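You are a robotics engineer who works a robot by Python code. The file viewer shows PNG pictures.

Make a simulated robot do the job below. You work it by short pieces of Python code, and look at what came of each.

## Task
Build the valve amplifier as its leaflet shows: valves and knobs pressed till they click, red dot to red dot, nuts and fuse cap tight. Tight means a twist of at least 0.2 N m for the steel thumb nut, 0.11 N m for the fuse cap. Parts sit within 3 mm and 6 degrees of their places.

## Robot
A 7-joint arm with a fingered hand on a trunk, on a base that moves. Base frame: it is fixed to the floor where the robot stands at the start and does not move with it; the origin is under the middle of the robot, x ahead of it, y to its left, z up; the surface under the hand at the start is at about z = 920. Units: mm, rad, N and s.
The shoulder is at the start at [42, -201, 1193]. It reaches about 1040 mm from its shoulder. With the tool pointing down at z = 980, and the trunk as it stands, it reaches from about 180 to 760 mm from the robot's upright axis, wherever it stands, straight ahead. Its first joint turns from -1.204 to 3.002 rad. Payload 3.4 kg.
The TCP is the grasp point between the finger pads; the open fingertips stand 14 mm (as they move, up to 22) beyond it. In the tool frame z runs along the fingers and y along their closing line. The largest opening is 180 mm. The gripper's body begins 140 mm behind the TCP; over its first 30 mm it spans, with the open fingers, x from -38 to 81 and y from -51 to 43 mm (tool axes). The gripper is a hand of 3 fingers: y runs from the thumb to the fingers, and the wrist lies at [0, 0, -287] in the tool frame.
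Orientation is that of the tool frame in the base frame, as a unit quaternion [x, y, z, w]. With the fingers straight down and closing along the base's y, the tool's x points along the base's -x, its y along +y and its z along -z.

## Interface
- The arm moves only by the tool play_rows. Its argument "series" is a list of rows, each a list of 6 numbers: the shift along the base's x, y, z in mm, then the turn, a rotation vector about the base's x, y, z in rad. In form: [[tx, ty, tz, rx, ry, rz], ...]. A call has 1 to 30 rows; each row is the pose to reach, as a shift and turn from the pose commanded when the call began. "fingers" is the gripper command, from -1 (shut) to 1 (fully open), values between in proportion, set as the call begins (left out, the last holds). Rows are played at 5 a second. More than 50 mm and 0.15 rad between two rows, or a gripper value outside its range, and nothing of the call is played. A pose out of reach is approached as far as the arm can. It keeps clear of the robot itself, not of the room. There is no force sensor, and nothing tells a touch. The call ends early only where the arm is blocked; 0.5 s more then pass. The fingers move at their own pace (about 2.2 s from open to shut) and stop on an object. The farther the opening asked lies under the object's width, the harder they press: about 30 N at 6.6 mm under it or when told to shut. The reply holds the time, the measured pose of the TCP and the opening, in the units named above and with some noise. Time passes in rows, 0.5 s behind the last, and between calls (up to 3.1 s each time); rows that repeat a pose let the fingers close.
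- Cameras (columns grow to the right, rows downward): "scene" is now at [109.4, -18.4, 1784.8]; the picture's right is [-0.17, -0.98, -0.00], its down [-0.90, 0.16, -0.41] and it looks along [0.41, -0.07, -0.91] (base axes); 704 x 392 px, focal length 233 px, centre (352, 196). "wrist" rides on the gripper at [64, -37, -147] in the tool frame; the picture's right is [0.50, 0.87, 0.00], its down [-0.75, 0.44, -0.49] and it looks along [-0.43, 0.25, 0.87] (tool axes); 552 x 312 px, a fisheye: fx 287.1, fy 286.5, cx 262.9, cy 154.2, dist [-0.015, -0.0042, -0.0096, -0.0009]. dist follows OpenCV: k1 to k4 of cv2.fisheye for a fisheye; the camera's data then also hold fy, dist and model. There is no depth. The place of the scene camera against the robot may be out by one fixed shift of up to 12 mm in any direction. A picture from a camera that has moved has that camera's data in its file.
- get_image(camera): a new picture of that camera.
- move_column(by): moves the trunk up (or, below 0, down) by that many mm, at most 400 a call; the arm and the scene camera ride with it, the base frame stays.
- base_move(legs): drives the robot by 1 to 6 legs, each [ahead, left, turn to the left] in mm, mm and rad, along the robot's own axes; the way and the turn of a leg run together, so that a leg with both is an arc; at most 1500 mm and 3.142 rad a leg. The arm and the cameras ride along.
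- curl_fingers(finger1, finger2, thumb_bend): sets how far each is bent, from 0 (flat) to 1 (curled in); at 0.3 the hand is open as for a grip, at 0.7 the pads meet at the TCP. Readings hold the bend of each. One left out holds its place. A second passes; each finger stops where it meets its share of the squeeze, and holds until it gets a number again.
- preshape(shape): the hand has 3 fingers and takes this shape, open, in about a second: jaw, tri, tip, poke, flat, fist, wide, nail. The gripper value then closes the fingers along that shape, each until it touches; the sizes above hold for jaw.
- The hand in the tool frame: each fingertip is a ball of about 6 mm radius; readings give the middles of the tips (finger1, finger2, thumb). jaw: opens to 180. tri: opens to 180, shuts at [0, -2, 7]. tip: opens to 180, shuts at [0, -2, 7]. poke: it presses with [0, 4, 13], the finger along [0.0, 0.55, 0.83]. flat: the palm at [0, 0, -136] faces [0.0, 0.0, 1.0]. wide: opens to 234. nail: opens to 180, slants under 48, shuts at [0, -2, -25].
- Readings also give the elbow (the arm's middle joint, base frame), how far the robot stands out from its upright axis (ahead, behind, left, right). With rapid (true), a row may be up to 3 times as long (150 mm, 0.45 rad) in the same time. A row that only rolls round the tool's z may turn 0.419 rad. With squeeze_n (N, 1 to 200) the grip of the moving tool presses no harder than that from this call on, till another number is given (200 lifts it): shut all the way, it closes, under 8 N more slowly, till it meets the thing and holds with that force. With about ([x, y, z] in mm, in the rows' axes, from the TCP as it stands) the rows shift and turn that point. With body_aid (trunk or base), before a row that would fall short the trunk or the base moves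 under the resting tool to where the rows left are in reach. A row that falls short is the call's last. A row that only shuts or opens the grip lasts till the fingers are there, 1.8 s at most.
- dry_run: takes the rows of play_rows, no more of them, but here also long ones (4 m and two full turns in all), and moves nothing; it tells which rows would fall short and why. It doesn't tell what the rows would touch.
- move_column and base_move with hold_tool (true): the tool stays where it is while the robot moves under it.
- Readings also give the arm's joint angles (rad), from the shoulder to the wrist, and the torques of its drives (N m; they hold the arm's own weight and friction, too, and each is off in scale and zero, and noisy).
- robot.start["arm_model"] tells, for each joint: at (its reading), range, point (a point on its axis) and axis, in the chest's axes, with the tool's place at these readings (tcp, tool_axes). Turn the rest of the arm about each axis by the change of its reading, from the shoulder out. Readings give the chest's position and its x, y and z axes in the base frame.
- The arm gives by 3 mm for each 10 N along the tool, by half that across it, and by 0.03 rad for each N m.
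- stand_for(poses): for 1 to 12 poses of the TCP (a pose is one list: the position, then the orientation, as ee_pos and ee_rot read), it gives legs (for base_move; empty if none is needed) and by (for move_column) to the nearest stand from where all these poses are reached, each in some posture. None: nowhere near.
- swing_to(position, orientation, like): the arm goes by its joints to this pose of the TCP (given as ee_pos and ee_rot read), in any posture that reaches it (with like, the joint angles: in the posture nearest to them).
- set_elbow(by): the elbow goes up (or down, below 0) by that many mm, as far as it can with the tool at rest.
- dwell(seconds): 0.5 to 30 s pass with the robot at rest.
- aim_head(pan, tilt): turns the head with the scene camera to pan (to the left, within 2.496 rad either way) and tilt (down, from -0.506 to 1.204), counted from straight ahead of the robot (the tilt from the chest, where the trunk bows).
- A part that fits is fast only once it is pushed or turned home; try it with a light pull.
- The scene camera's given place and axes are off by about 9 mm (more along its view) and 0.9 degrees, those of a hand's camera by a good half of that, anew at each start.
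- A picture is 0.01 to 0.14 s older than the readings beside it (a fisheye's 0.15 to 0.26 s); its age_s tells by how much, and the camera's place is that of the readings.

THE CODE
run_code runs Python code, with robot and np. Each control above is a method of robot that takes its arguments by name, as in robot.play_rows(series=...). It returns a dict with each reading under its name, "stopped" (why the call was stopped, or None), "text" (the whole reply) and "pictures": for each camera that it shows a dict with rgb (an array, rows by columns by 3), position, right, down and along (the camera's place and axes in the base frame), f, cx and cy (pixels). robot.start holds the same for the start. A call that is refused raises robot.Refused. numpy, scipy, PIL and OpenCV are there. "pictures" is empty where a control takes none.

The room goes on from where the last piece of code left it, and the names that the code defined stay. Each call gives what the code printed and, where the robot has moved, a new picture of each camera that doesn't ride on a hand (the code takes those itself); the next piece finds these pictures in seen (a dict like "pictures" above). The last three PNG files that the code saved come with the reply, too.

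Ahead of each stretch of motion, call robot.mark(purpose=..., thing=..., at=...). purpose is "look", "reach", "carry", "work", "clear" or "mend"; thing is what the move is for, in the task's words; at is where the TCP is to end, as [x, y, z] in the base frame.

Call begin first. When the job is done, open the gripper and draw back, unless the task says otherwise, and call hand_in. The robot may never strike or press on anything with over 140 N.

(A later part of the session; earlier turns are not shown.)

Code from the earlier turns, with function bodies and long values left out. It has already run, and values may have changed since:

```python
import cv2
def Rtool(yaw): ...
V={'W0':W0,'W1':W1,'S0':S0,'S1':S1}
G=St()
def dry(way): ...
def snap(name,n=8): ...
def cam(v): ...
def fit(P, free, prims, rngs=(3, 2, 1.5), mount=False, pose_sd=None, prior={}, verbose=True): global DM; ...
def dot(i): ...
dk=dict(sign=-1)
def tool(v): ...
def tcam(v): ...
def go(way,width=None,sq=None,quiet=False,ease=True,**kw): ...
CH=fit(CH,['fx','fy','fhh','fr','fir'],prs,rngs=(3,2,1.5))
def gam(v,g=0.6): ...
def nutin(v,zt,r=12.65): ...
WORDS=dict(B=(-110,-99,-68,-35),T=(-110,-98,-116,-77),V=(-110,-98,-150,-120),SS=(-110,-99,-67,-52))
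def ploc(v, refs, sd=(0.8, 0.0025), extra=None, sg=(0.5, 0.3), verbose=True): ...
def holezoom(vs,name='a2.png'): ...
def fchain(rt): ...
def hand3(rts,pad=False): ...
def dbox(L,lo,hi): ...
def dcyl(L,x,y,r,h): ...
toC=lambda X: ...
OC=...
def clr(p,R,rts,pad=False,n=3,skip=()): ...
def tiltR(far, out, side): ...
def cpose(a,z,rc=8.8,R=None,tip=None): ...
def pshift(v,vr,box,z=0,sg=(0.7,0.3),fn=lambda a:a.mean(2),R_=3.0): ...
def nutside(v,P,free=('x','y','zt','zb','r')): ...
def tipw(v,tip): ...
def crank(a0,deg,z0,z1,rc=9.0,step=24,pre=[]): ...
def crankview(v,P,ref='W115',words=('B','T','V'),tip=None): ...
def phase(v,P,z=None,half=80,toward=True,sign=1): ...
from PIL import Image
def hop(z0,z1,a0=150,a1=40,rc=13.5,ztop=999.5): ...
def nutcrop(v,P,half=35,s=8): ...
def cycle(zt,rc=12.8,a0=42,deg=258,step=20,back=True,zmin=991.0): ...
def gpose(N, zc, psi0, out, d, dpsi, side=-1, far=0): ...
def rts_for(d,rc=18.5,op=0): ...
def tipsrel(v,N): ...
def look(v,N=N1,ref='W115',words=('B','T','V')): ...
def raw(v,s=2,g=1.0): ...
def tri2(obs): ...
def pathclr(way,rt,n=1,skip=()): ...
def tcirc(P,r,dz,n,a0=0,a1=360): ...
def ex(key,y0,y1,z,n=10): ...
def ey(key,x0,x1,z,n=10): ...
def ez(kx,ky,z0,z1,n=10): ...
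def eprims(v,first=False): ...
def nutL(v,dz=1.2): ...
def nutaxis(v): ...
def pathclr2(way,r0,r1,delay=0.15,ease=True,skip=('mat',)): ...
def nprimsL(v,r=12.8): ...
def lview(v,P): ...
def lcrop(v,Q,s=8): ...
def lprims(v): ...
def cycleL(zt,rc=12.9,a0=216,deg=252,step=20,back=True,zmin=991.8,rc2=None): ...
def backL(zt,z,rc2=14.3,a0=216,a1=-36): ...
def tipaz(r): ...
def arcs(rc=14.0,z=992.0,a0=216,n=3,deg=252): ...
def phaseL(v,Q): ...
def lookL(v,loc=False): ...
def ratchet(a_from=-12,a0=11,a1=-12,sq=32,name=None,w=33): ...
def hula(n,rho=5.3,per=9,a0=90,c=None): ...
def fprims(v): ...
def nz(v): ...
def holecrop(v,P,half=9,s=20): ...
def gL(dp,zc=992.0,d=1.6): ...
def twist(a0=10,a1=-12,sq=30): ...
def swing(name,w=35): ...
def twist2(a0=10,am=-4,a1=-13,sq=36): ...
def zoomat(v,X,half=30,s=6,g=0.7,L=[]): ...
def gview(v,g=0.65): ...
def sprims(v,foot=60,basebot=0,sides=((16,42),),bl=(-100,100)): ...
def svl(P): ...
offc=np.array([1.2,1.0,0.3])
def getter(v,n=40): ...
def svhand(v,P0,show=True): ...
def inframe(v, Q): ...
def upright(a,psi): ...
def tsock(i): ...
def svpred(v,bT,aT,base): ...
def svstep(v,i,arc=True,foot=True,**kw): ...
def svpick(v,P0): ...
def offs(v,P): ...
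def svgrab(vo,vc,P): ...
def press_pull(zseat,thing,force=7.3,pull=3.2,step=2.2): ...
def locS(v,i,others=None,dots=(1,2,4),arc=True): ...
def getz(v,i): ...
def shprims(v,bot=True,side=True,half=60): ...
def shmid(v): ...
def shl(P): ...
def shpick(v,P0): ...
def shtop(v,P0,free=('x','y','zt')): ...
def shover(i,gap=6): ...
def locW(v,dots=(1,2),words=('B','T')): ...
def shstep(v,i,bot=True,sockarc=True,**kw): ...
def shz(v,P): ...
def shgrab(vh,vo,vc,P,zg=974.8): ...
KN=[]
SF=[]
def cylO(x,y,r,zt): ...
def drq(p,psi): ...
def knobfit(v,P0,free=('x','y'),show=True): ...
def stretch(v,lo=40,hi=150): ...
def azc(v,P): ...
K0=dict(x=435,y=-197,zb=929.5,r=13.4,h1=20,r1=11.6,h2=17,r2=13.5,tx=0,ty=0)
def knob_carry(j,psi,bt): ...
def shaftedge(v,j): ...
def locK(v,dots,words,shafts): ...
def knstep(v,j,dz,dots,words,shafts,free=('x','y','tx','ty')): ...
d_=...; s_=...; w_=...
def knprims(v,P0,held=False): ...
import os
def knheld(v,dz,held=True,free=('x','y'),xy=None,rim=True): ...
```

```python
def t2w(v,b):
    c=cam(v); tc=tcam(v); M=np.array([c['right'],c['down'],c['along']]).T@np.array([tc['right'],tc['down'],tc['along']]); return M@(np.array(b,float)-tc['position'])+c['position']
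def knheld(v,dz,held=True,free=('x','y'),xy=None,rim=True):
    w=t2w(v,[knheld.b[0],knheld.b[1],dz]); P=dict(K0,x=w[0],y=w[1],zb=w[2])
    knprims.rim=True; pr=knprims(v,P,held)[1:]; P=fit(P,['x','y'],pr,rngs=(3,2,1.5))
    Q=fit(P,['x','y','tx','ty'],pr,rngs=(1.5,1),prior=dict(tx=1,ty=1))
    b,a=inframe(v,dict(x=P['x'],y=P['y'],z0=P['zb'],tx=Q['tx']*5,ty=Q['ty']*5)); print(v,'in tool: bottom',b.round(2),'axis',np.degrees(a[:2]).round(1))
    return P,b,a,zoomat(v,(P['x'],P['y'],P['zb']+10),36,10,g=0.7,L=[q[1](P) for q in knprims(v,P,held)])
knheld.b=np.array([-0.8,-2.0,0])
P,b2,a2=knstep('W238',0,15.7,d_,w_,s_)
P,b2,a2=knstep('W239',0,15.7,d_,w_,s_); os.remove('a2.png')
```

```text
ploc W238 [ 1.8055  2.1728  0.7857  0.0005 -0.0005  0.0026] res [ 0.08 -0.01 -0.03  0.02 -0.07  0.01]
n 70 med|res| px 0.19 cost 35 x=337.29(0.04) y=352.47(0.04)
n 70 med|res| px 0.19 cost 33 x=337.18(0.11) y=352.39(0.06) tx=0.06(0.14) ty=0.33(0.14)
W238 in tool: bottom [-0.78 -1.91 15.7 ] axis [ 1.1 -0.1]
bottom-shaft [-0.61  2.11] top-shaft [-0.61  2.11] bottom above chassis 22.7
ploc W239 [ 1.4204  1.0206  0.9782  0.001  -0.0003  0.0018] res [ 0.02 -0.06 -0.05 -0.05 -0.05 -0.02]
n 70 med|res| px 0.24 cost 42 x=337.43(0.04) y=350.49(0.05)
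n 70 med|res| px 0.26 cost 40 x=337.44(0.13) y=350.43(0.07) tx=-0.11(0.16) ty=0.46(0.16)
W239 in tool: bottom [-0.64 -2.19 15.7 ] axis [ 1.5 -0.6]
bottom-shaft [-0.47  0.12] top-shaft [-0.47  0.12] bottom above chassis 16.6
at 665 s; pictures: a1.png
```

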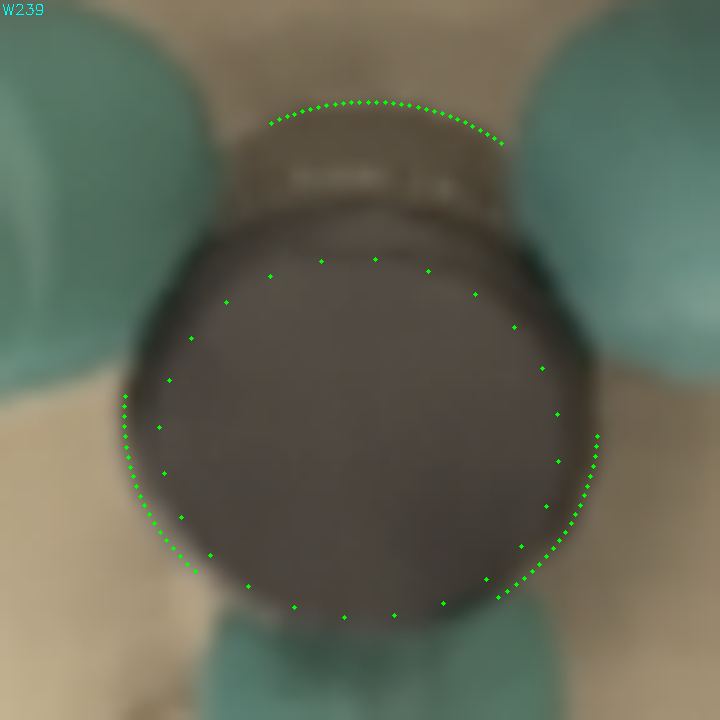

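```python
print(G.r['joint torques'])
r=go([(G.p+[0.45,-0.1,-1.5],G.R,2),(G.p+[0.45,-0.1,-7.5],G.R,1.5)]); print(r['joint torques'])
P,b2,a2=knstep('W240',0,15.7,d_,w_,s_)
```

```text
[20.05, 0.19, 5.6, -0.64, 0.48, 0.09, 0.01]
t 666.4 pos [340.7, 348.1, 1004.1] err [ 2.3 -0.1  1.9] yaw -91.9 tilt [-0.32  0.33] w 24.4 bend [0.66, 0.67, 0.64] q [ 1.42  0.87 -1.29  2.3  -1.56  1.75 -1.63] elb [342.1, 2.5, 1224.7]  
[19.54, 1.43, 4.96, -0.23, 0.55, 0.79, 0.04]
ploc W240 [1.5741 1.6203 0.2163 0.0023 0.001  0.0026] res [ 0.01 -0.08 -0.1  -0.03 -0.07  0.04]
n 70 med|res| px 0.19 cost 39 x=337.74(0.04) y=350.27(0.04)
n 70 med|res| px 0.21 cost 37 x=337.90(0.13) y=350.32(0.07) tx=-0.23(0.16) ty=0.04(0.15)
W240 in tool: bottom [ 0.05 -3.05 15.71] axis [ 0.4 -1. ]
bottom-shaft [-0.15 -0.09] top-shaft [-0.15 -0.09] bottom above chassis 8.6
at 666 s; pictures: scene, a1.png, a2.png
```

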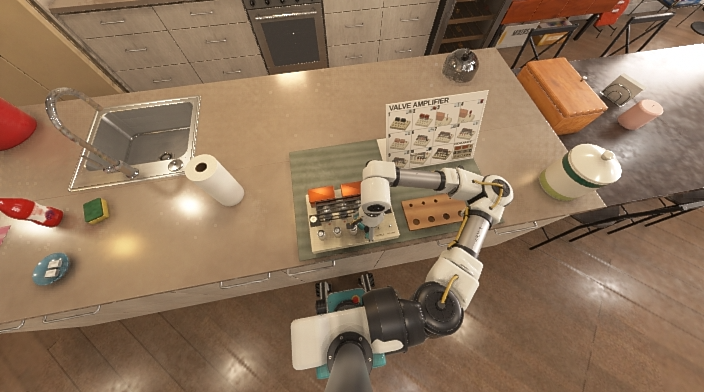

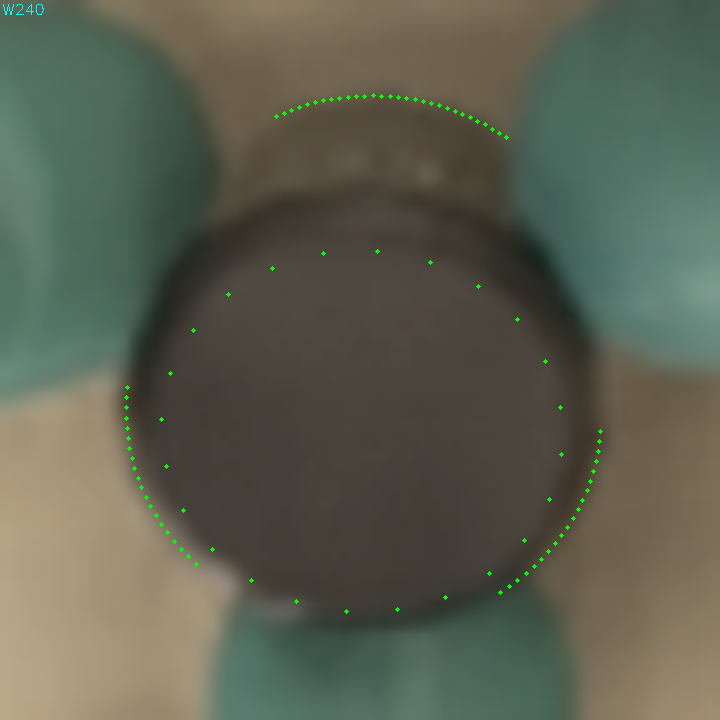

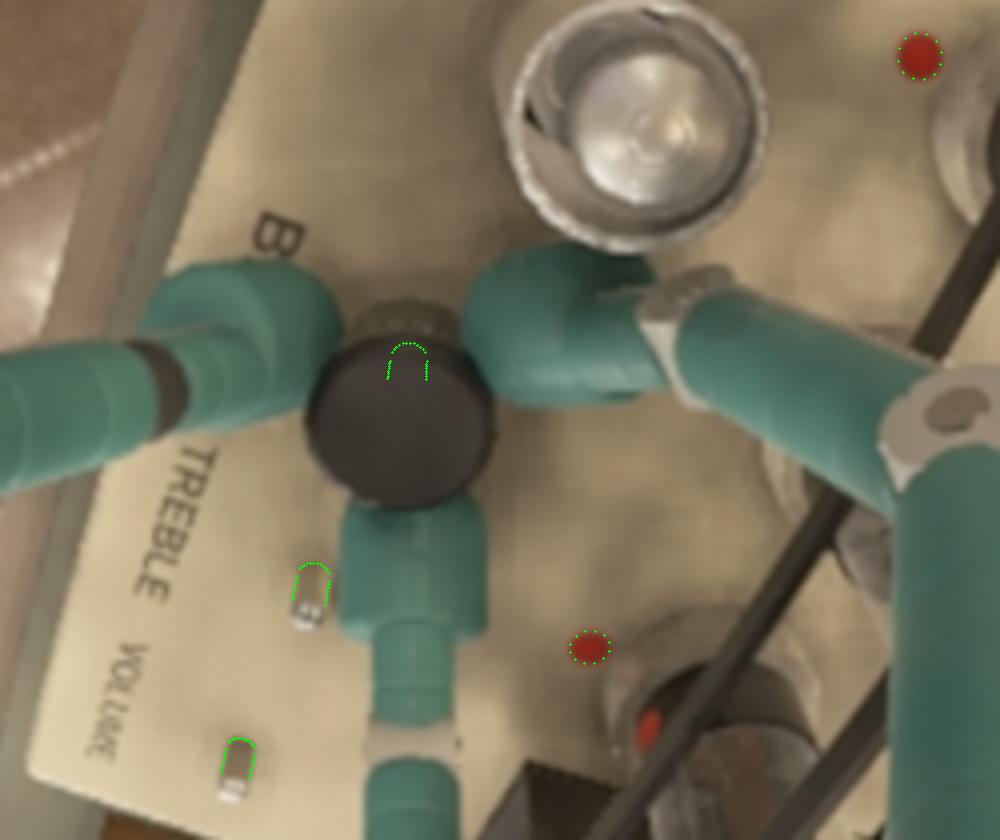

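```python
print(tool('W239')[0],tool('W240')[0])
robot.mark(purpose='work',thing='knob',at=[SF[0]['x'],SF[0]['y'],995.])
r=go([(G.p+[-0.8,0.6,-9],G.R,2)]); print(r['joint torques'])
P,b2,a2=knstep('W241',0,15.7,d_,('V','T2'),s_); print(tool('W241')[0])
```

```text
[ 338.11817205  349.77895992 1010.09769628] [ 339.27930417  347.99875442 1002.98000021]
t 667.9 pos [339.0, 349.7, 996.0] err [1.4 0.9 2.8] yaw -91.9 tilt [-0.32  0.33] w 24.9 bend [0.66, 0.67, 0.64] q [ 1.4   0.87 -1.3   2.3  -1.58  1.74 -1.63] elb [340.9, 1.7, 1220.4]  
[17.54, 0.88, 4.1, 0.42, 0.77, 0.54, 0.08]
ploc W241 [ 1.8661  1.8366  0.2699 -0.0002  0.0011 -0.0023] res [ 0.01 -0.05 -0.15  0.03]
n 70 med|res| px 0.23 cost 42 x=337.97(0.04) y=350.83(0.04)
n 70 med|res| px 0.19 cost 40 x=337.72(0.12) y=350.73(0.06) tx=0.30(0.15) ty=0.18(0.18)
W241 in tool: bottom [-0.09 -2.73 15.71] axis [0.7 0.6]
bottom-shaft [0.07 0.47] top-shaft [0.07 0.47] bottom above chassis 1.6
[339.22876769 349.03959244 995.77621381]
at 668 s; pictures: scene, a1.png, a2.png
```

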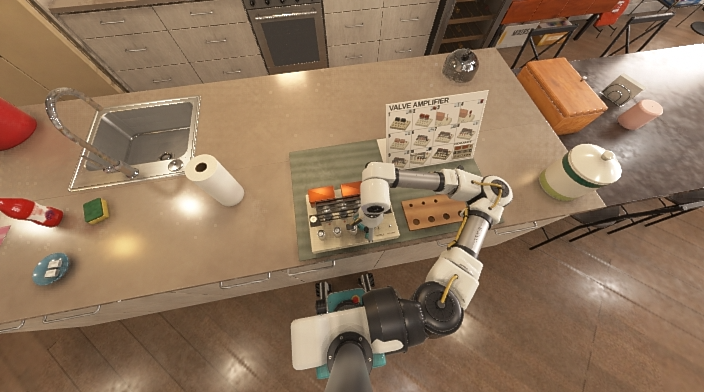

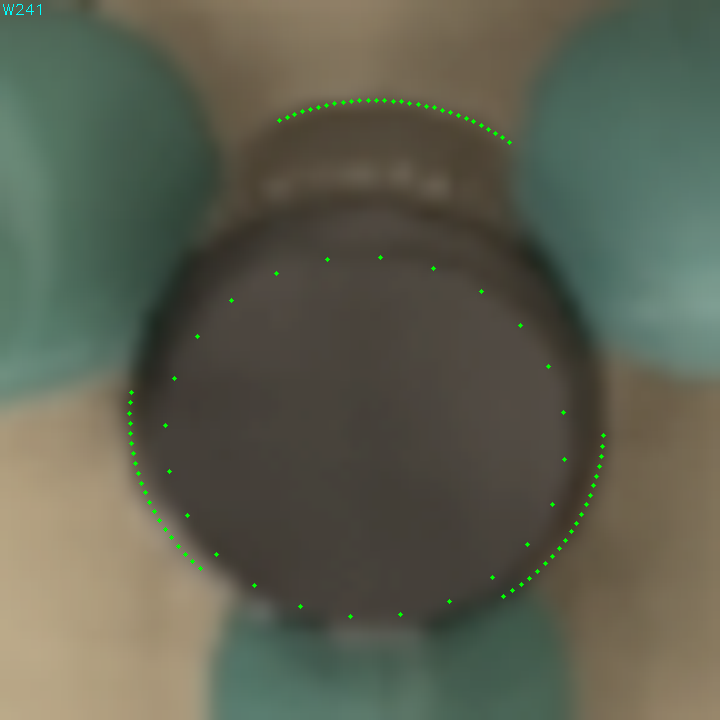

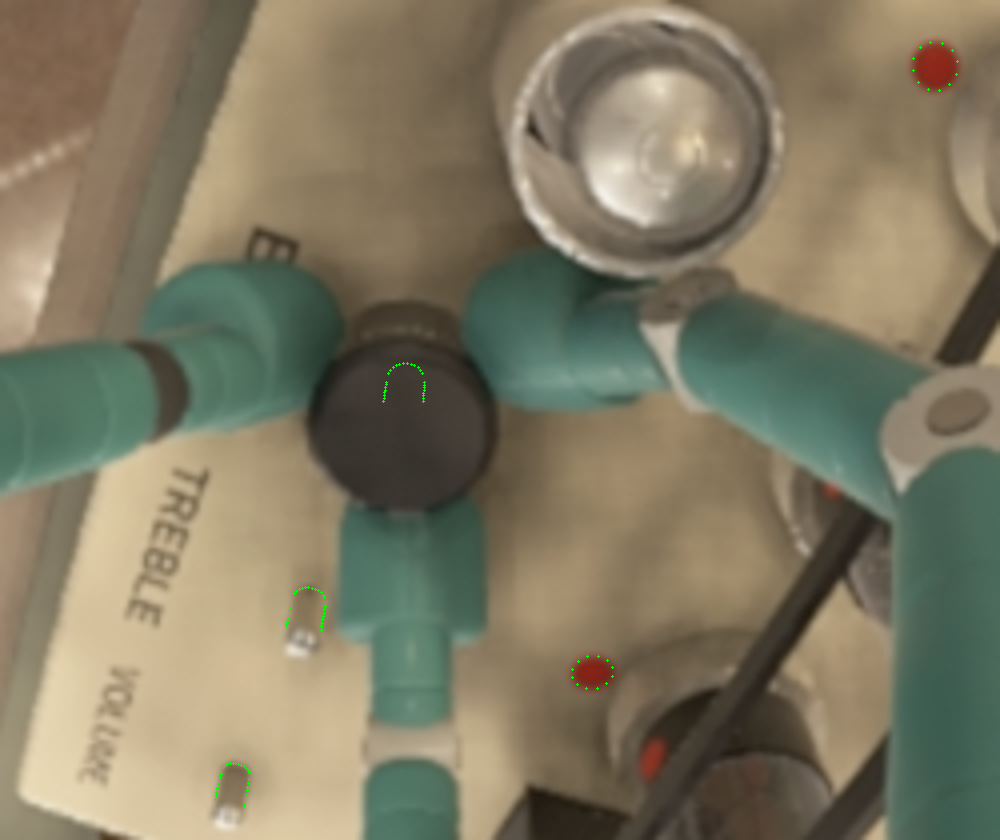

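```python
r=go([(G.p+[0,0,-5.8],G.R,2.2)]); print(r['joint torques'])
P,b2,a2=knstep('W242',0,15.7,d_,('V','T2'),s_); print(tool('W242')[0])
```

```text
t 669.0 pos [339.5, 349.5, 994.3] err [1.9 0.7 6.9] yaw -91.8 tilt [-0.24  0.41] w 25.3 bend [0.66, 0.66, 0.64] q [ 1.4   0.87 -1.3   2.3  -1.58  1.74 -1.64] elb [337.6, 1.0, 1221.2]  
[13.53, 0.7, 1.64, 0.76, 0.21, 0.59, 0.15]
ploc W242 [ 3.9858  2.0641 -1.2786 -0.0016  0.0021  0.0005] res [ 0.05 -0.03 -0.18  0.04]
n 70 med|res| px 0.20 cost 47 x=338.17(0.05) y=350.56(0.05)
n 70 med|res| px 0.20 cost 46 x=338.09(0.12) y=350.52(0.06) tx=0.11(0.15) ty=0.12(0.17)
W242 in tool: bottom [-0.68 -2.3  15.7 ] axis [0.6 0. ]
bottom-shaft [0.28 0.2 ] top-shaft [0.28 0.2 ] bottom above chassis 0.6
[336.85558363 349.26692681 996.30646148]
at 669 s; pictures: scene, a1.png, a2.png
```

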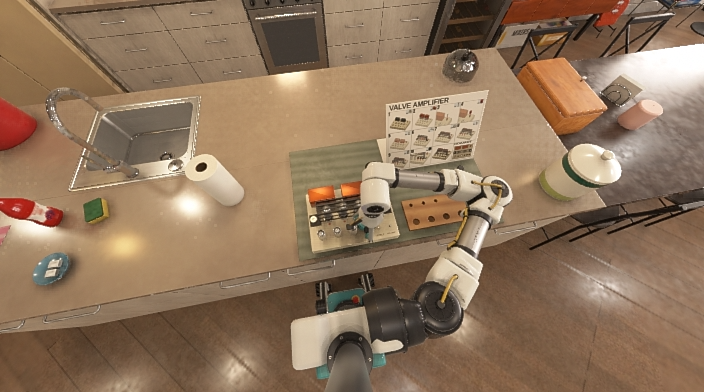

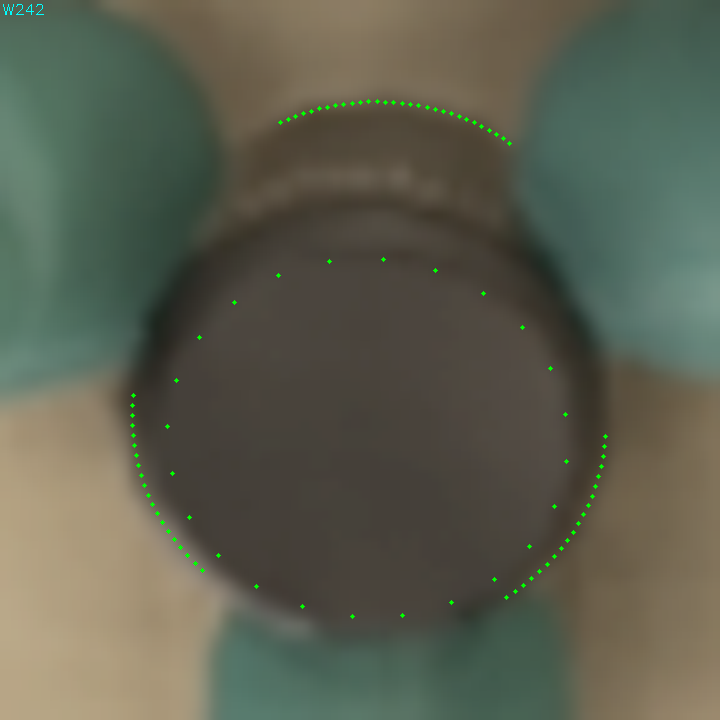

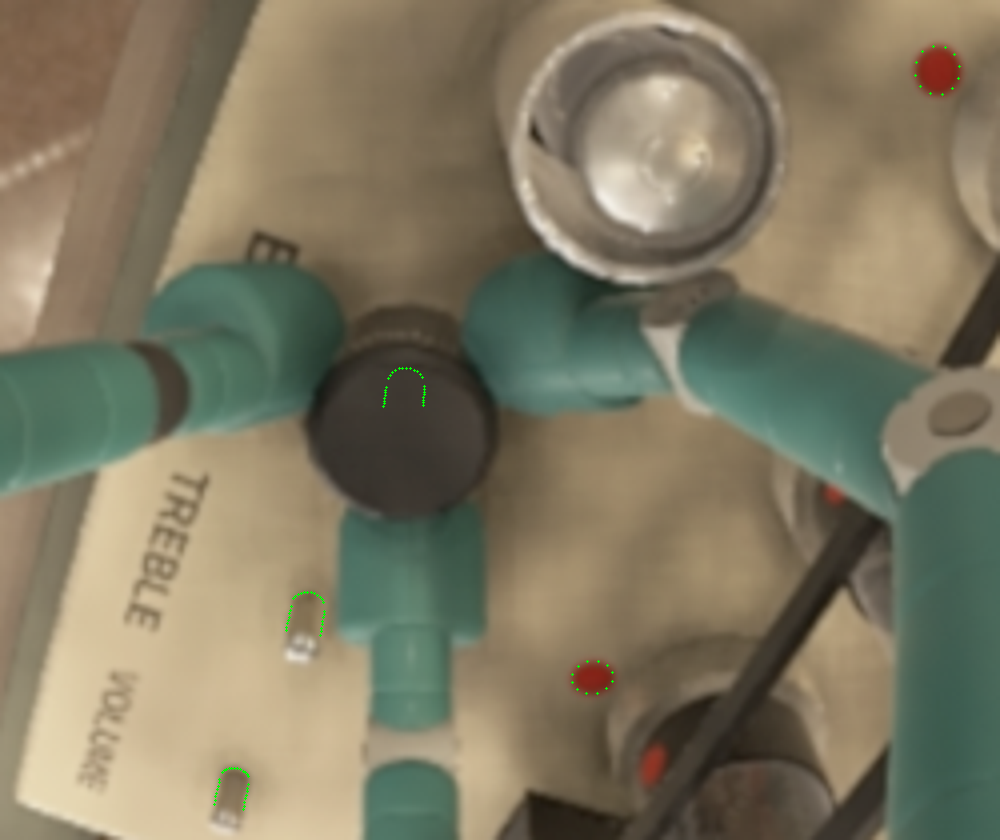

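```python
p=G.p.copy(); p[2]=998.3; r=go([(p,G.R,4)]); print(r['joint torques'])
P,b2,a2=knstep('W243',0,15.7,d_,('V','T2'),s_); print(tool('W243')[0]); os.remove('a1.png')
```

```text
t 670.1 pos [340.2, 351.1, 996.8] err [ 2.6  2.3 -1.5] yaw -91.8 tilt [-0.48  0.33] w 25.1 bend [0.66, 0.66, 0.64] q [ 1.4   0.87 -1.29  2.3  -1.57  1.75 -1.64] elb [339.3, 0.2, 1222.3]  
[21.8, 1.09, 5.98, 0.03, 0.77, 1.07, 0.3]
ploc W243 [ 3.4911  2.0508 -0.3392 -0.0028  0.0001  0.0004] res [ 0.02 -0.08 -0.14  0.04]
n 70 med|res| px 0.23 cost 44 x=337.94(0.04) y=351.11(0.04)
n 70 med|res| px 0.15 cost 34 x=337.63(0.11) y=351.02(0.06) tx=0.43(0.14) ty=-0.00(0.14)
W243 in tool: bottom [-0.12 -2.75 15.71] axis [0.2 0.8]
bottom-shaft [0.04 0.74] top-shaft [0.04 0.74] bottom above chassis 2.4
[337.29344438 349.4493521  996.98372781]
at 670 s; pictures: scene, a2.png
```

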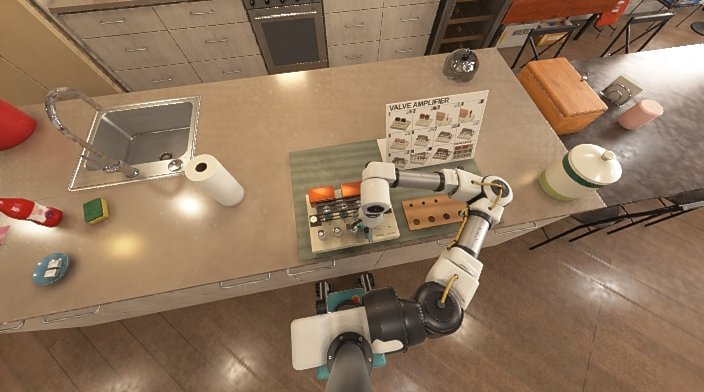

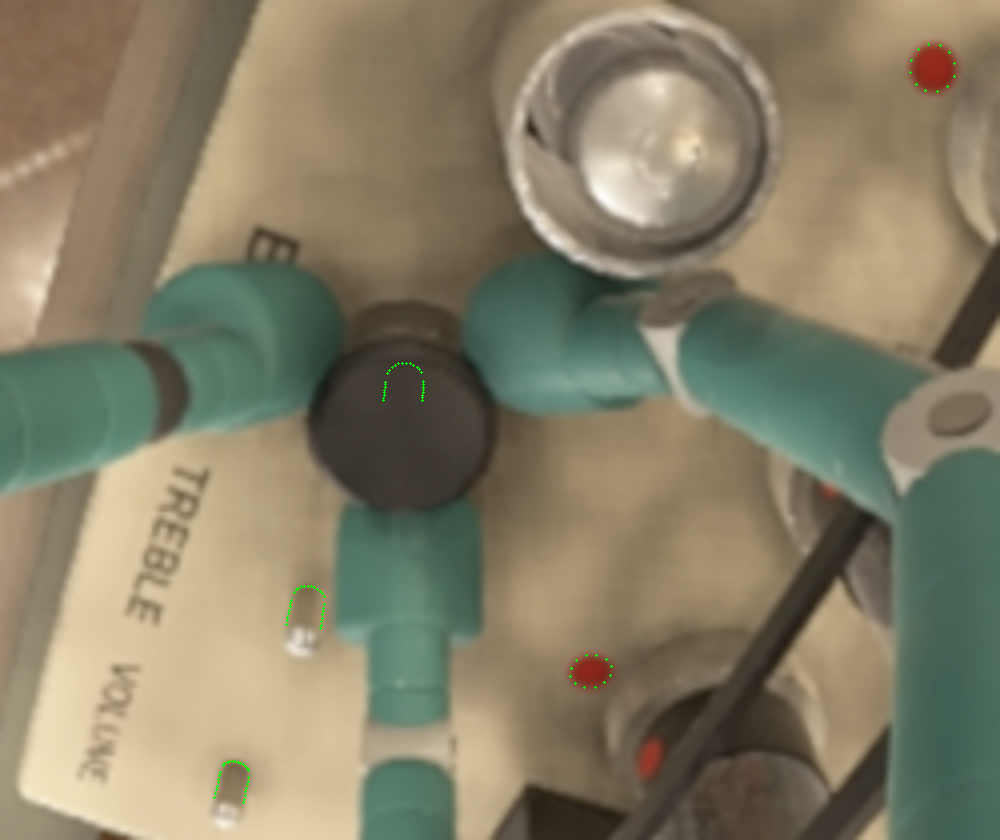

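```python
def knz(v,j):
    P=dict(K0,x=SF[j]['x'],y=SF[j]['y'],zb=CH['z']+1); knprims.rim=True; pr=knprims(v,P,True)[1:]
    P=fit(P,['zb'],pr,rngs=(3,2),verbose=False); a=np.radians(azc(v,P)); u=np.array([-np.sin(a),np.cos(a)])
    pr2=[(q[0],(lambda f:lambda Q:f(dict(Q,x=Q['x']+Q['l']*u[0],y=Q['y']+Q['l']*u[1])))(q[1]),q[2]) for q in pr]
    P=fit(dict(P,l=0),['zb','l'],pr2,rngs=(2,1.5),verbose=False); print(v,'knob bottom above chassis %.2f  side %.2f'%(P['zb']-CH['z'],P['l'])); return P
for v in ('W241','W242','W243'): knz(v,0)
```

```text
W241 knob bottom above chassis 0.63  side -0.29
W242 knob bottom above chassis 0.49  side -0.33
W243 knob bottom above chassis 0.78  side -0.41
at 670 s; pictures: none, as the robot has not moved
```

```python
def knob_release(w=35):
    p0=G.p.copy(); R=G.R; p0[2]=996.5
    robot.mark(purpose='clear',thing='knob',at=[float(p0[0]),float(p0[1]),1030.])
    return go([(p0,R),(p0+[0,0,0.5],R),(p0+[0,0,8],R),(p0+[-1,-2,34],R,14)],width=w,ease=False)
r=knob_release(); snap('W244'); locK('W244',(1,3),('V','T2'),(1,2))
P=dict(K0,x=SF[0]['x'],y=SF[0]['y'],zb=CH['z']+0.5); knprims.rim=True; pr=knprims('W244',P,False)[1:]; P=fit(P,['x','y','zb'],pr,rngs=(2,1.5),prior=dict(x=.3,y=.3))
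Image.fromarray(zoomat('W244',(P['x'],P['y'],990),50,6,g=0.7,L=[q[1](P) for q in pr])).save('a2.png')
K=KN[0]; hp=np.array([K['x']-0.5,K['y']+0.7,970.])-offc
way=[((333,290,1042),268),((333,180,1040),266),((368,-150,1005),231),(hp+[0,3,14],228),(hp,228)]
pathclr(way,27,skip=('mat',)); dry(way)
robot.mark(purpose='reach',thing='knob',at=[K['x'],K['y'],947.5])
r=go(way,width=40)
P=knobfit('W245',K); print(offs('W245',P),tool('W245')[0])
```

```text
t 671.7 pos [337.6, 348.2, 1029.7] err [ 1.   1.4 -0.8] yaw -91.8 tilt [-0.32  0.33] w 35.2 bend [0.63, 0.63, 0.62] q [ 1.46  0.86 -1.25  2.29 -1.49  1.79 -1.62] elb [340.6, 2.6, 1236.5]  
ploc W244 [ 2.2618  1.3327 -0.7256  0.001  -0.0013  0.0026] res [ 0.05 -0.06 -0.03 -0.11]
n 69 med|res| px 0.23 cost 60 x=337.73(0.07) y=350.74(0.14) zb=981.11(0.44)
19 [('cage', 12.6), ('cage', 18.9), ('cage', 21.0), ('cage', 25.0), ('cage', 50.0), ('chassis', 79.9), ('chassis', 115.0), ('chassis', 151.3), ('chassis', 190.6), ('cage', 227.6), ('cage', 263.7), ('cage', 301.8), ('chassis', 336.4), ('chassis', 349.4), ('chassis', 363.4), ('chassis', 360.9), ('chassis', 360.4), ('chassis', 360.4), ('chassis', 360.4)]
19 every row is in reach
fingertips at the last pose, as now bent (base frame): [[395.0, -185.0, 963.0], [369.0, -215.0, 963.0], [356.0, -177.0, 963.0]]
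t 675.6 pos [373.3, -192.6, 967.0] err [ 0.9  1.1 -2.7] yaw -131.7 tilt [-0.29  0.37] w 41.7 bend [0.61, 0.61, 0.61] q [ 1.26  1.82 -1.35  1.48 -1.48  1.48 -2.68] elb [22.9, -126.0, 1290.8]  
n 44 med|res| px 0.28 cost 36 x=371.20(0.06) y=-194.07(0.07)
[-0.17131426  0.148099    0.        ] [ 371.18512024 -193.52166924  968.04064271]
at 676 s; pictures: scene, a2.png, a1.png
```

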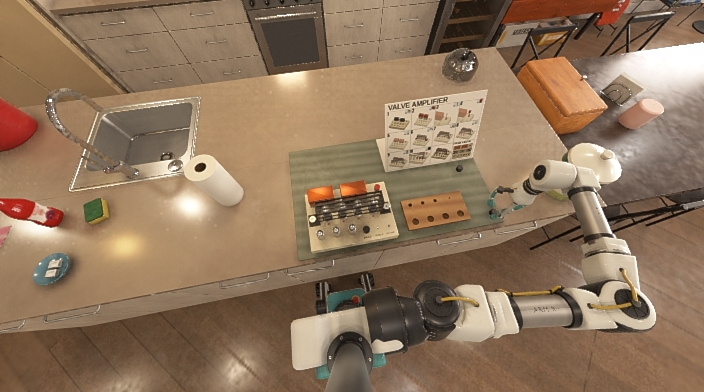

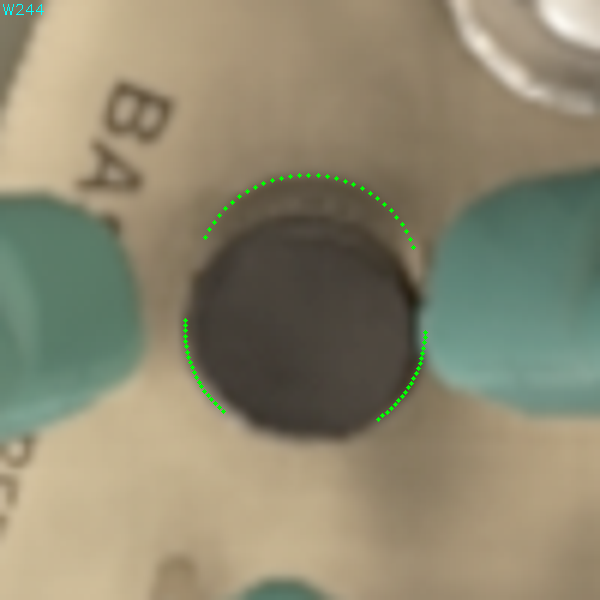

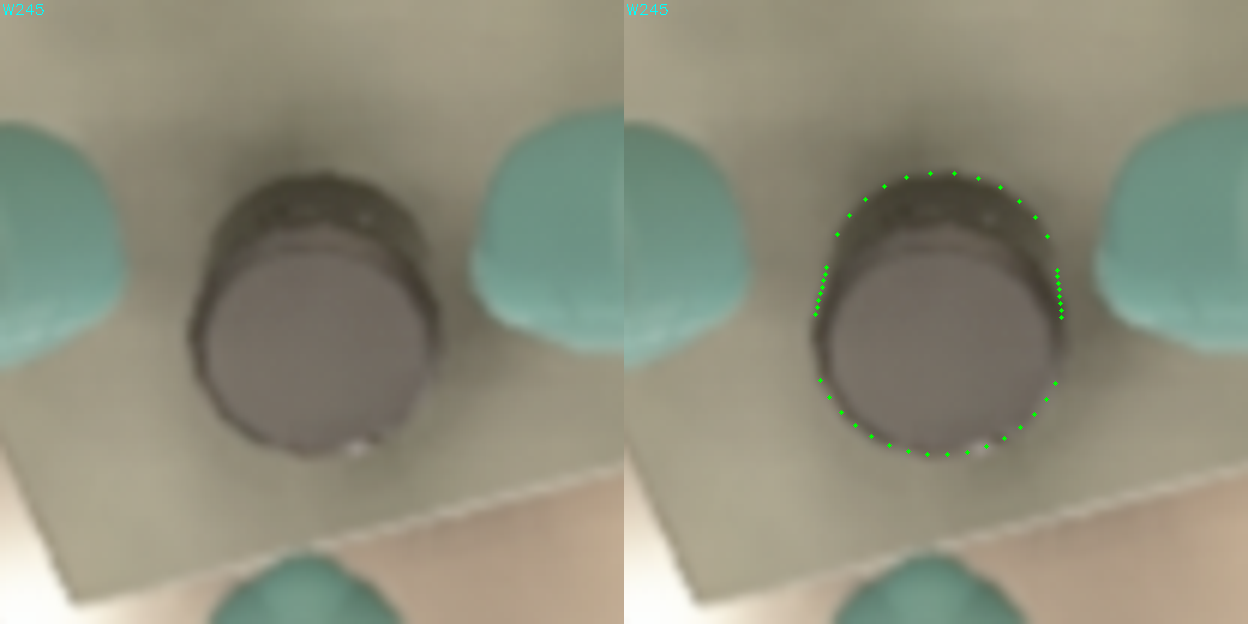

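```python
d=offs('W245',P); p=G.p+d; p[2]=948.3
r=go([(p+[0,0,8],G.R,10),(p,G.R,5)],width=35)
P2=knobfit('W246',P); print(offs('W246',P2),tool('W246')[0])
```

```text
t 677.0 pos [372.7, -193.4, 947.2] err [ 0.5  0.1 -1.1] yaw -131.7 tilt [-0.4   0.32] w 34.6 bend [0.62, 0.62, 0.62] q [ 1.26  1.81 -1.39  1.48 -1.48  1.44 -2.68] elb [24.0, -125.1, 1287.6]  
n 38 med|res| px 0.23 cost 41 x=370.18(0.06) y=-191.49(0.07)
[-1.16004229  1.42497226  0.        ] [ 371.16265121 -192.22016687  948.06698403]
at 677 s; pictures: scene, a1.png
```

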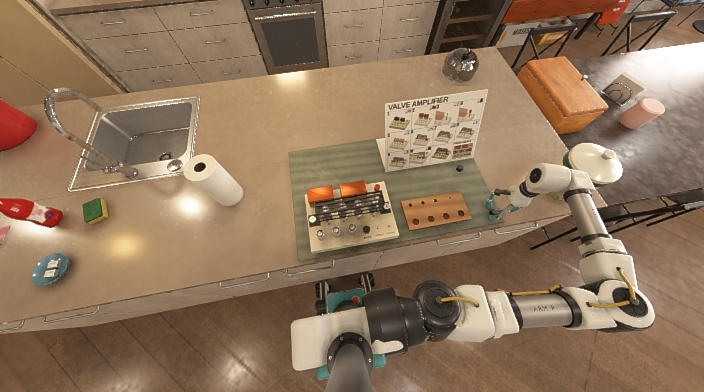

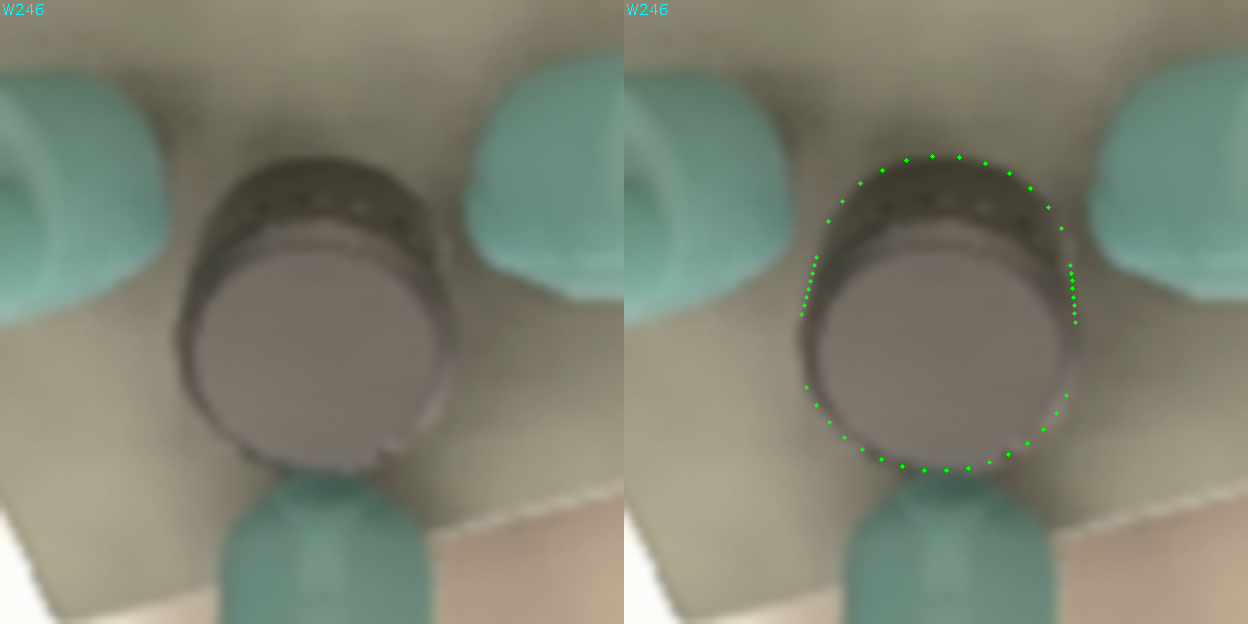

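```python
r=go([(G.p+[-0.9,1.1,-0.5],G.R)],width=6,sq=20); snap('W247')
T=tool('W247')[0]; knheld.b=np.array([-0.8,-0.5,0]); knprims.rim=False
w=t2w('W247',[-0.8,-0.5,T[2]-929.5]); P=dict(K0,x=w[0],y=w[1],zb=929.5); pr=knprims('W247',P,True); P=fit(P,['x','y'],pr,rngs=(3,2)); P=fit(P,['x','y','tx','ty'],pr,rngs=(1.5,1),prior=dict(tx=1,ty=1))
b,a=inframe('W247',dict(x=P['x'],y=P['y'],z0=P['zb'],tx=P['tx']*5,ty=P['ty']*5)); print(b.round(2),np.degrees(a[:2]).round(1))
Image.fromarray(zoomat('W247',(P['x'],P['y'],940),40,8,g=0.7,L=[q[1](P) for q in pr])).save('a1.png')
OC['kn0']=cylO(-77.8,-50.1,13.6,20)
for psi in (262,265,268,271,275):
    print(psi,[clr(np.array([SF[1]['x']+2,SF[1]['y'],995.]),Rtool(psi),(rt,)*3,n=3,skip=('mat','chassis','shaft1')) for rt in (19,23.5)])
```

```text
t 678.1 pos [373.0, -190.0, 946.4] err [ 1.7  2.4 -1.4] yaw -131.7 tilt [-0.4   0.32] w 22.3 bend [0.65, 0.65, 0.65] q [ 1.26  1.81 -1.39  1.48 -1.48  1.44 -2.67] elb [24.0, -125.1, 1287.6]  
n 66 med|res| px 0.57 cost 82 x=372.41(0.08) y=-193.72(0.07)
n 69 med|res| px 0.21 cost 48 x=372.11(0.13) y=-193.29(0.06) tx=0.48(0.18) ty=-1.02(0.09)
[-1.33  1.75 19.41] [-1.3  2.6]
262 [[('cage', 1.5), ('shaft2', 10.2), ('kn0', 12.4)], [('cage', 0.1), ('shaft2', 8.1), ('kn0', 12.3)]]
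265 [[('cage', 3.7), ('kn0', 10.9), ('shaft2', 11.4)], [('cage', 2.4), ('shaft2', 9.6), ('kn0', 10.7)]]
268 [[('cage', 6.1), ('kn0', 9.3), ('shaft2', 12.7)], [('cage', 4.9), ('kn0', 8.9), ('shaft2', 11.2)]]
271 [[('kn0', 7.8), ('cage', 8.6), ('shaft2', 14.0)], [('kn0', 7.2), ('cage', 7.5), ('shaft2', 12.8)]]
275 [[('kn0', 5.8), ('cage', 12.0), ('shaft2', 15.9)], [('kn0', 4.8), ('cage', 11.0), ('shaft2', 15.0)]]
at 678 s; pictures: scene, a1.png
```

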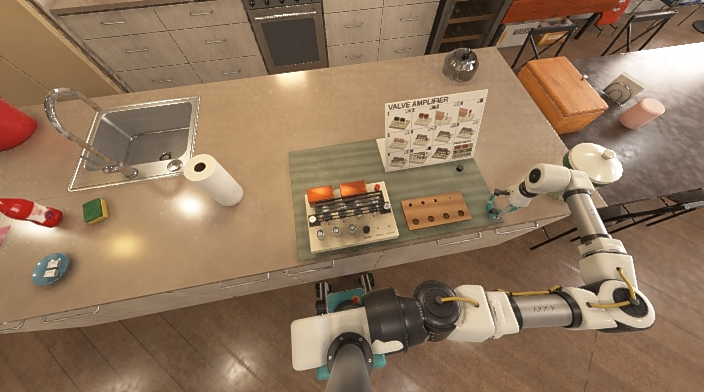

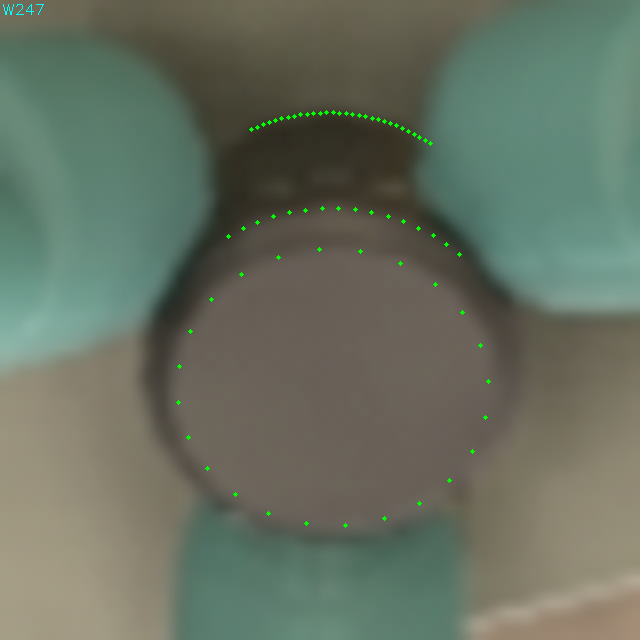

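```python
R,hp=knob_carry(1,270,(-0.7,-0.5)); hp=hp+[-0.5,-1,-1]; p0=G.p.copy()
way=[(p0+[0,0,14],G.R,14),(p0+[-4,25,50],231),((337,170,1038),268),((338,262,1036),270),(hp+[0,-4,12],270),(hp,270,10)]
pathclr(way,19.5,skip=('mat',)); dry(way)
robot.mark(purpose='carry',thing='knob',at=[SF[1]['x'],SF[1]['y'],996.])
r=go(way); snap('W248')
Image.fromarray(cv2.resize(gam('W248',0.8),None,fx=2.5,fy=2.5,interpolation=cv2.INTER_CUBIC)).save('a2.png')
```

```text
18 [('chassis', 356.1), ('chassis', 347.8), ('chassis', 313.0), ('cage', 277.3), ('cage', 239.9), ('chassis', 204.3), ('chassis', 163.5), ('chassis', 125.8), ('chassis', 91.9), ('cage', 59.4), ('cage', 33.4), ('cage', 19.6), ('cage', 17.0), ('cage', 10.2), ('cage', 10.0), ('cage', 9.8), ('cage', 9.8), ('cage', 9.8)]
18 every row is in reach
fingertips at the last pose, as now bent (base frame): [[350.0, 320.0, 1008.0], [352.0, 291.0, 1008.0], [328.0, 305.0, 1009.0]]
t 681.9 pos [342.4, 304.8, 1014.2] err [ 1.8  0.7 -0.5] yaw -90.0 tilt [-0.16  0.16] w 22.7 bend [0.66, 0.65, 0.65] q [ 1.43  1.02 -1.24  2.32 -1.51  1.76 -1.78] elb [298.2, -36.8, 1233.5]
at 682 s; pictures: scene, a2.png
```

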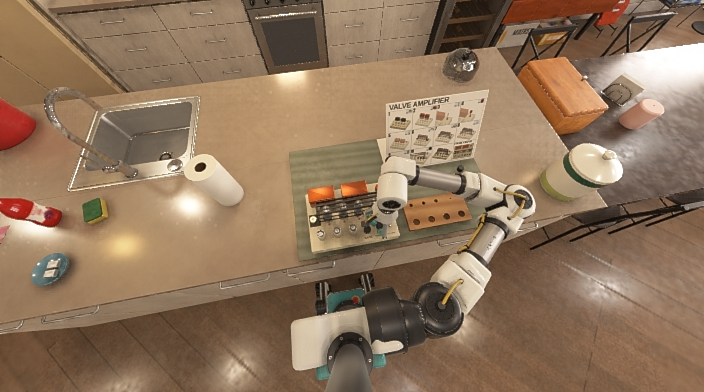

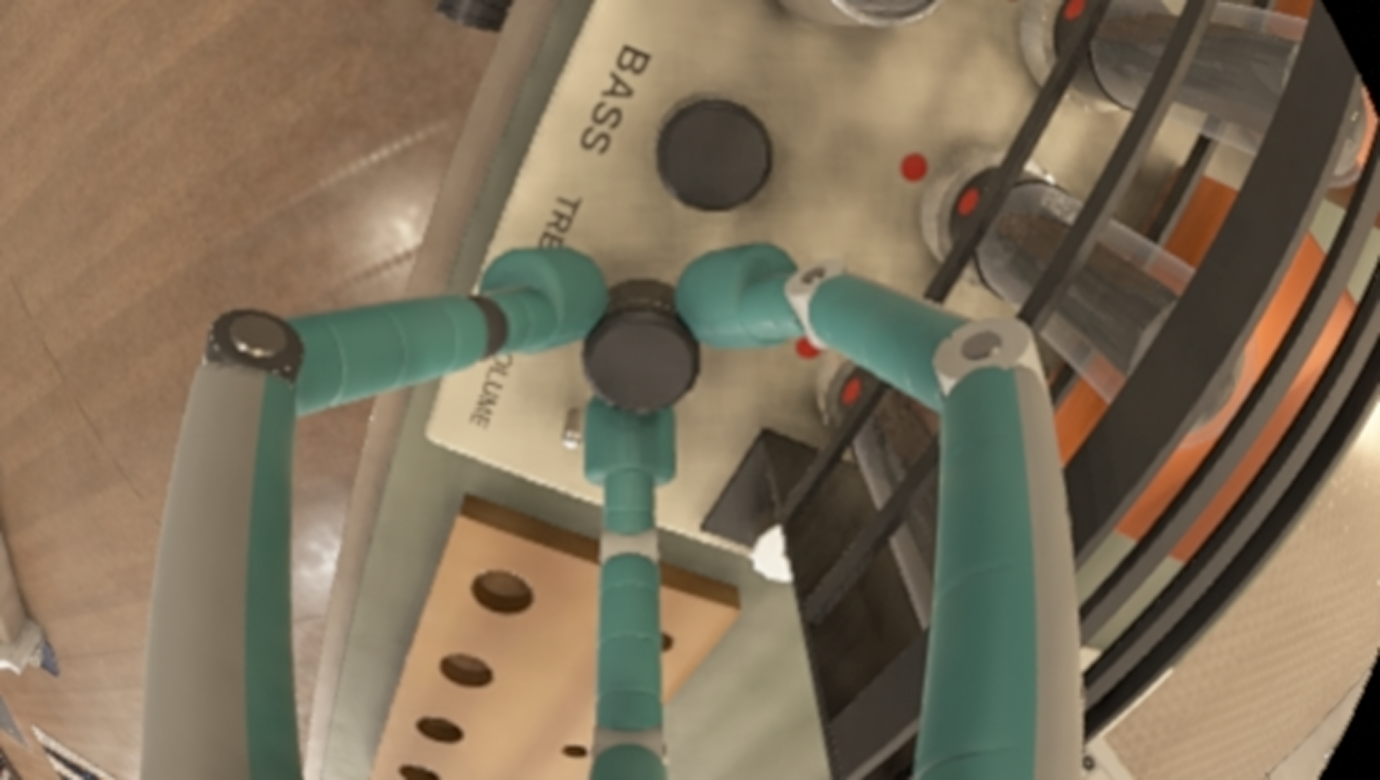

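```python
WORDS['T1']=(-110,-98,-88,-74); WORDS['V2']=(-110,-98,-156,-134)
def locK(v,dots,words,shafts,e0=None):
    V[v].pop('E',None); ex_=[((lambda j:lambda P:dot(j)(CH))(j),dk) for j in dots]; refs=[('W115',WORDS[k],0) for k in words]
    if dots: fit({},[],[(v,f,o_) for f,o_ in ex_],rngs=(6,4,3,2,1.5),pose_sd=(1.5,0.003),verbose=False); V[v]['E']=G.last[1][v]
    else: V[v]['E']=np.array([2,1.5,0,0,0,0.])
    if shafts: ploc(v,refs,sd=(1.5,0.003),extra=ex_,verbose=False)
    for j in shafts: ex_+=shaftedge(v,j)
    ploc(v,refs,sd=(1.5,0.003),extra=ex_)
knheld.b=np.array([-1.,0.5,0])
for w_ in (('B','V2'),('B','T1','V2')):
    P,b2,a2=knstep('W248',1,17,(2,),w_,(2,))
knprims.rim=True
for v in ('W238','W239','W248'):
    w=t2w(v,[-0.8,-2,16] if v<'W248' else [b2[0],b2[1],17]); Q=dict(K0,x=w[0],y=w[1],zb=w[2]); pr=knprims(v,Q,True)[1:]; Q=fit(Q,['x','y','zb'],pr,rngs=(2,1.5,1),verbose=False); print(v,inframe(v,dict(x=Q['x'],y=Q['y'],z0=Q['zb'],tx=0,ty=0))[0].round(2))
```

```text
ploc W248 [ 0.6848  2.5395  1.9372  0.0003 -0.001   0.0008] res [-0.03 -0.06  0.03 -0.06]
n 70 med|res| px 0.26 cost 48 x=345.06(0.05) y=304.08(0.05)
n 70 med|res| px 0.23 cost 45 x=344.94(0.12) y=304.05(0.07) tx=0.22(0.15) ty=-0.19(0.18)
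W248 in tool: bottom [-2.43  2.59 16.99] axis [-0.3  0.6]
bottom-shaft [ 3.27 -1.29] top-shaft [ 3.27 -1.29] bottom above chassis 20.2
ploc W248 [ 0.7004  2.606   1.8959  0.     -0.001   0.0007] res [-0.06 -0.05  0.06 -0.02  0.01 -0.04]
n 70 med|res| px 0.26 cost 48 x=345.08(0.05) y=304.10(0.05)
n 70 med|res| px 0.23 cost 45 x=344.95(0.12) y=304.06(0.07) tx=0.22(0.15) ty=-0.19(0.18)
W248 in tool: bottom [-2.43  2.59 16.99] axis [-0.3  0.6]
bottom-shaft [ 3.28 -1.28] top-shaft [ 3.28 -1.28] bottom above chassis 20.2
W238 [-0.81 -1.9  15.76]
W239 [-0.73 -2.14 15.96]
W248 [-1.9   2.14 15.3 ]
at 682 s; pictures: a1.png, a2.png
```

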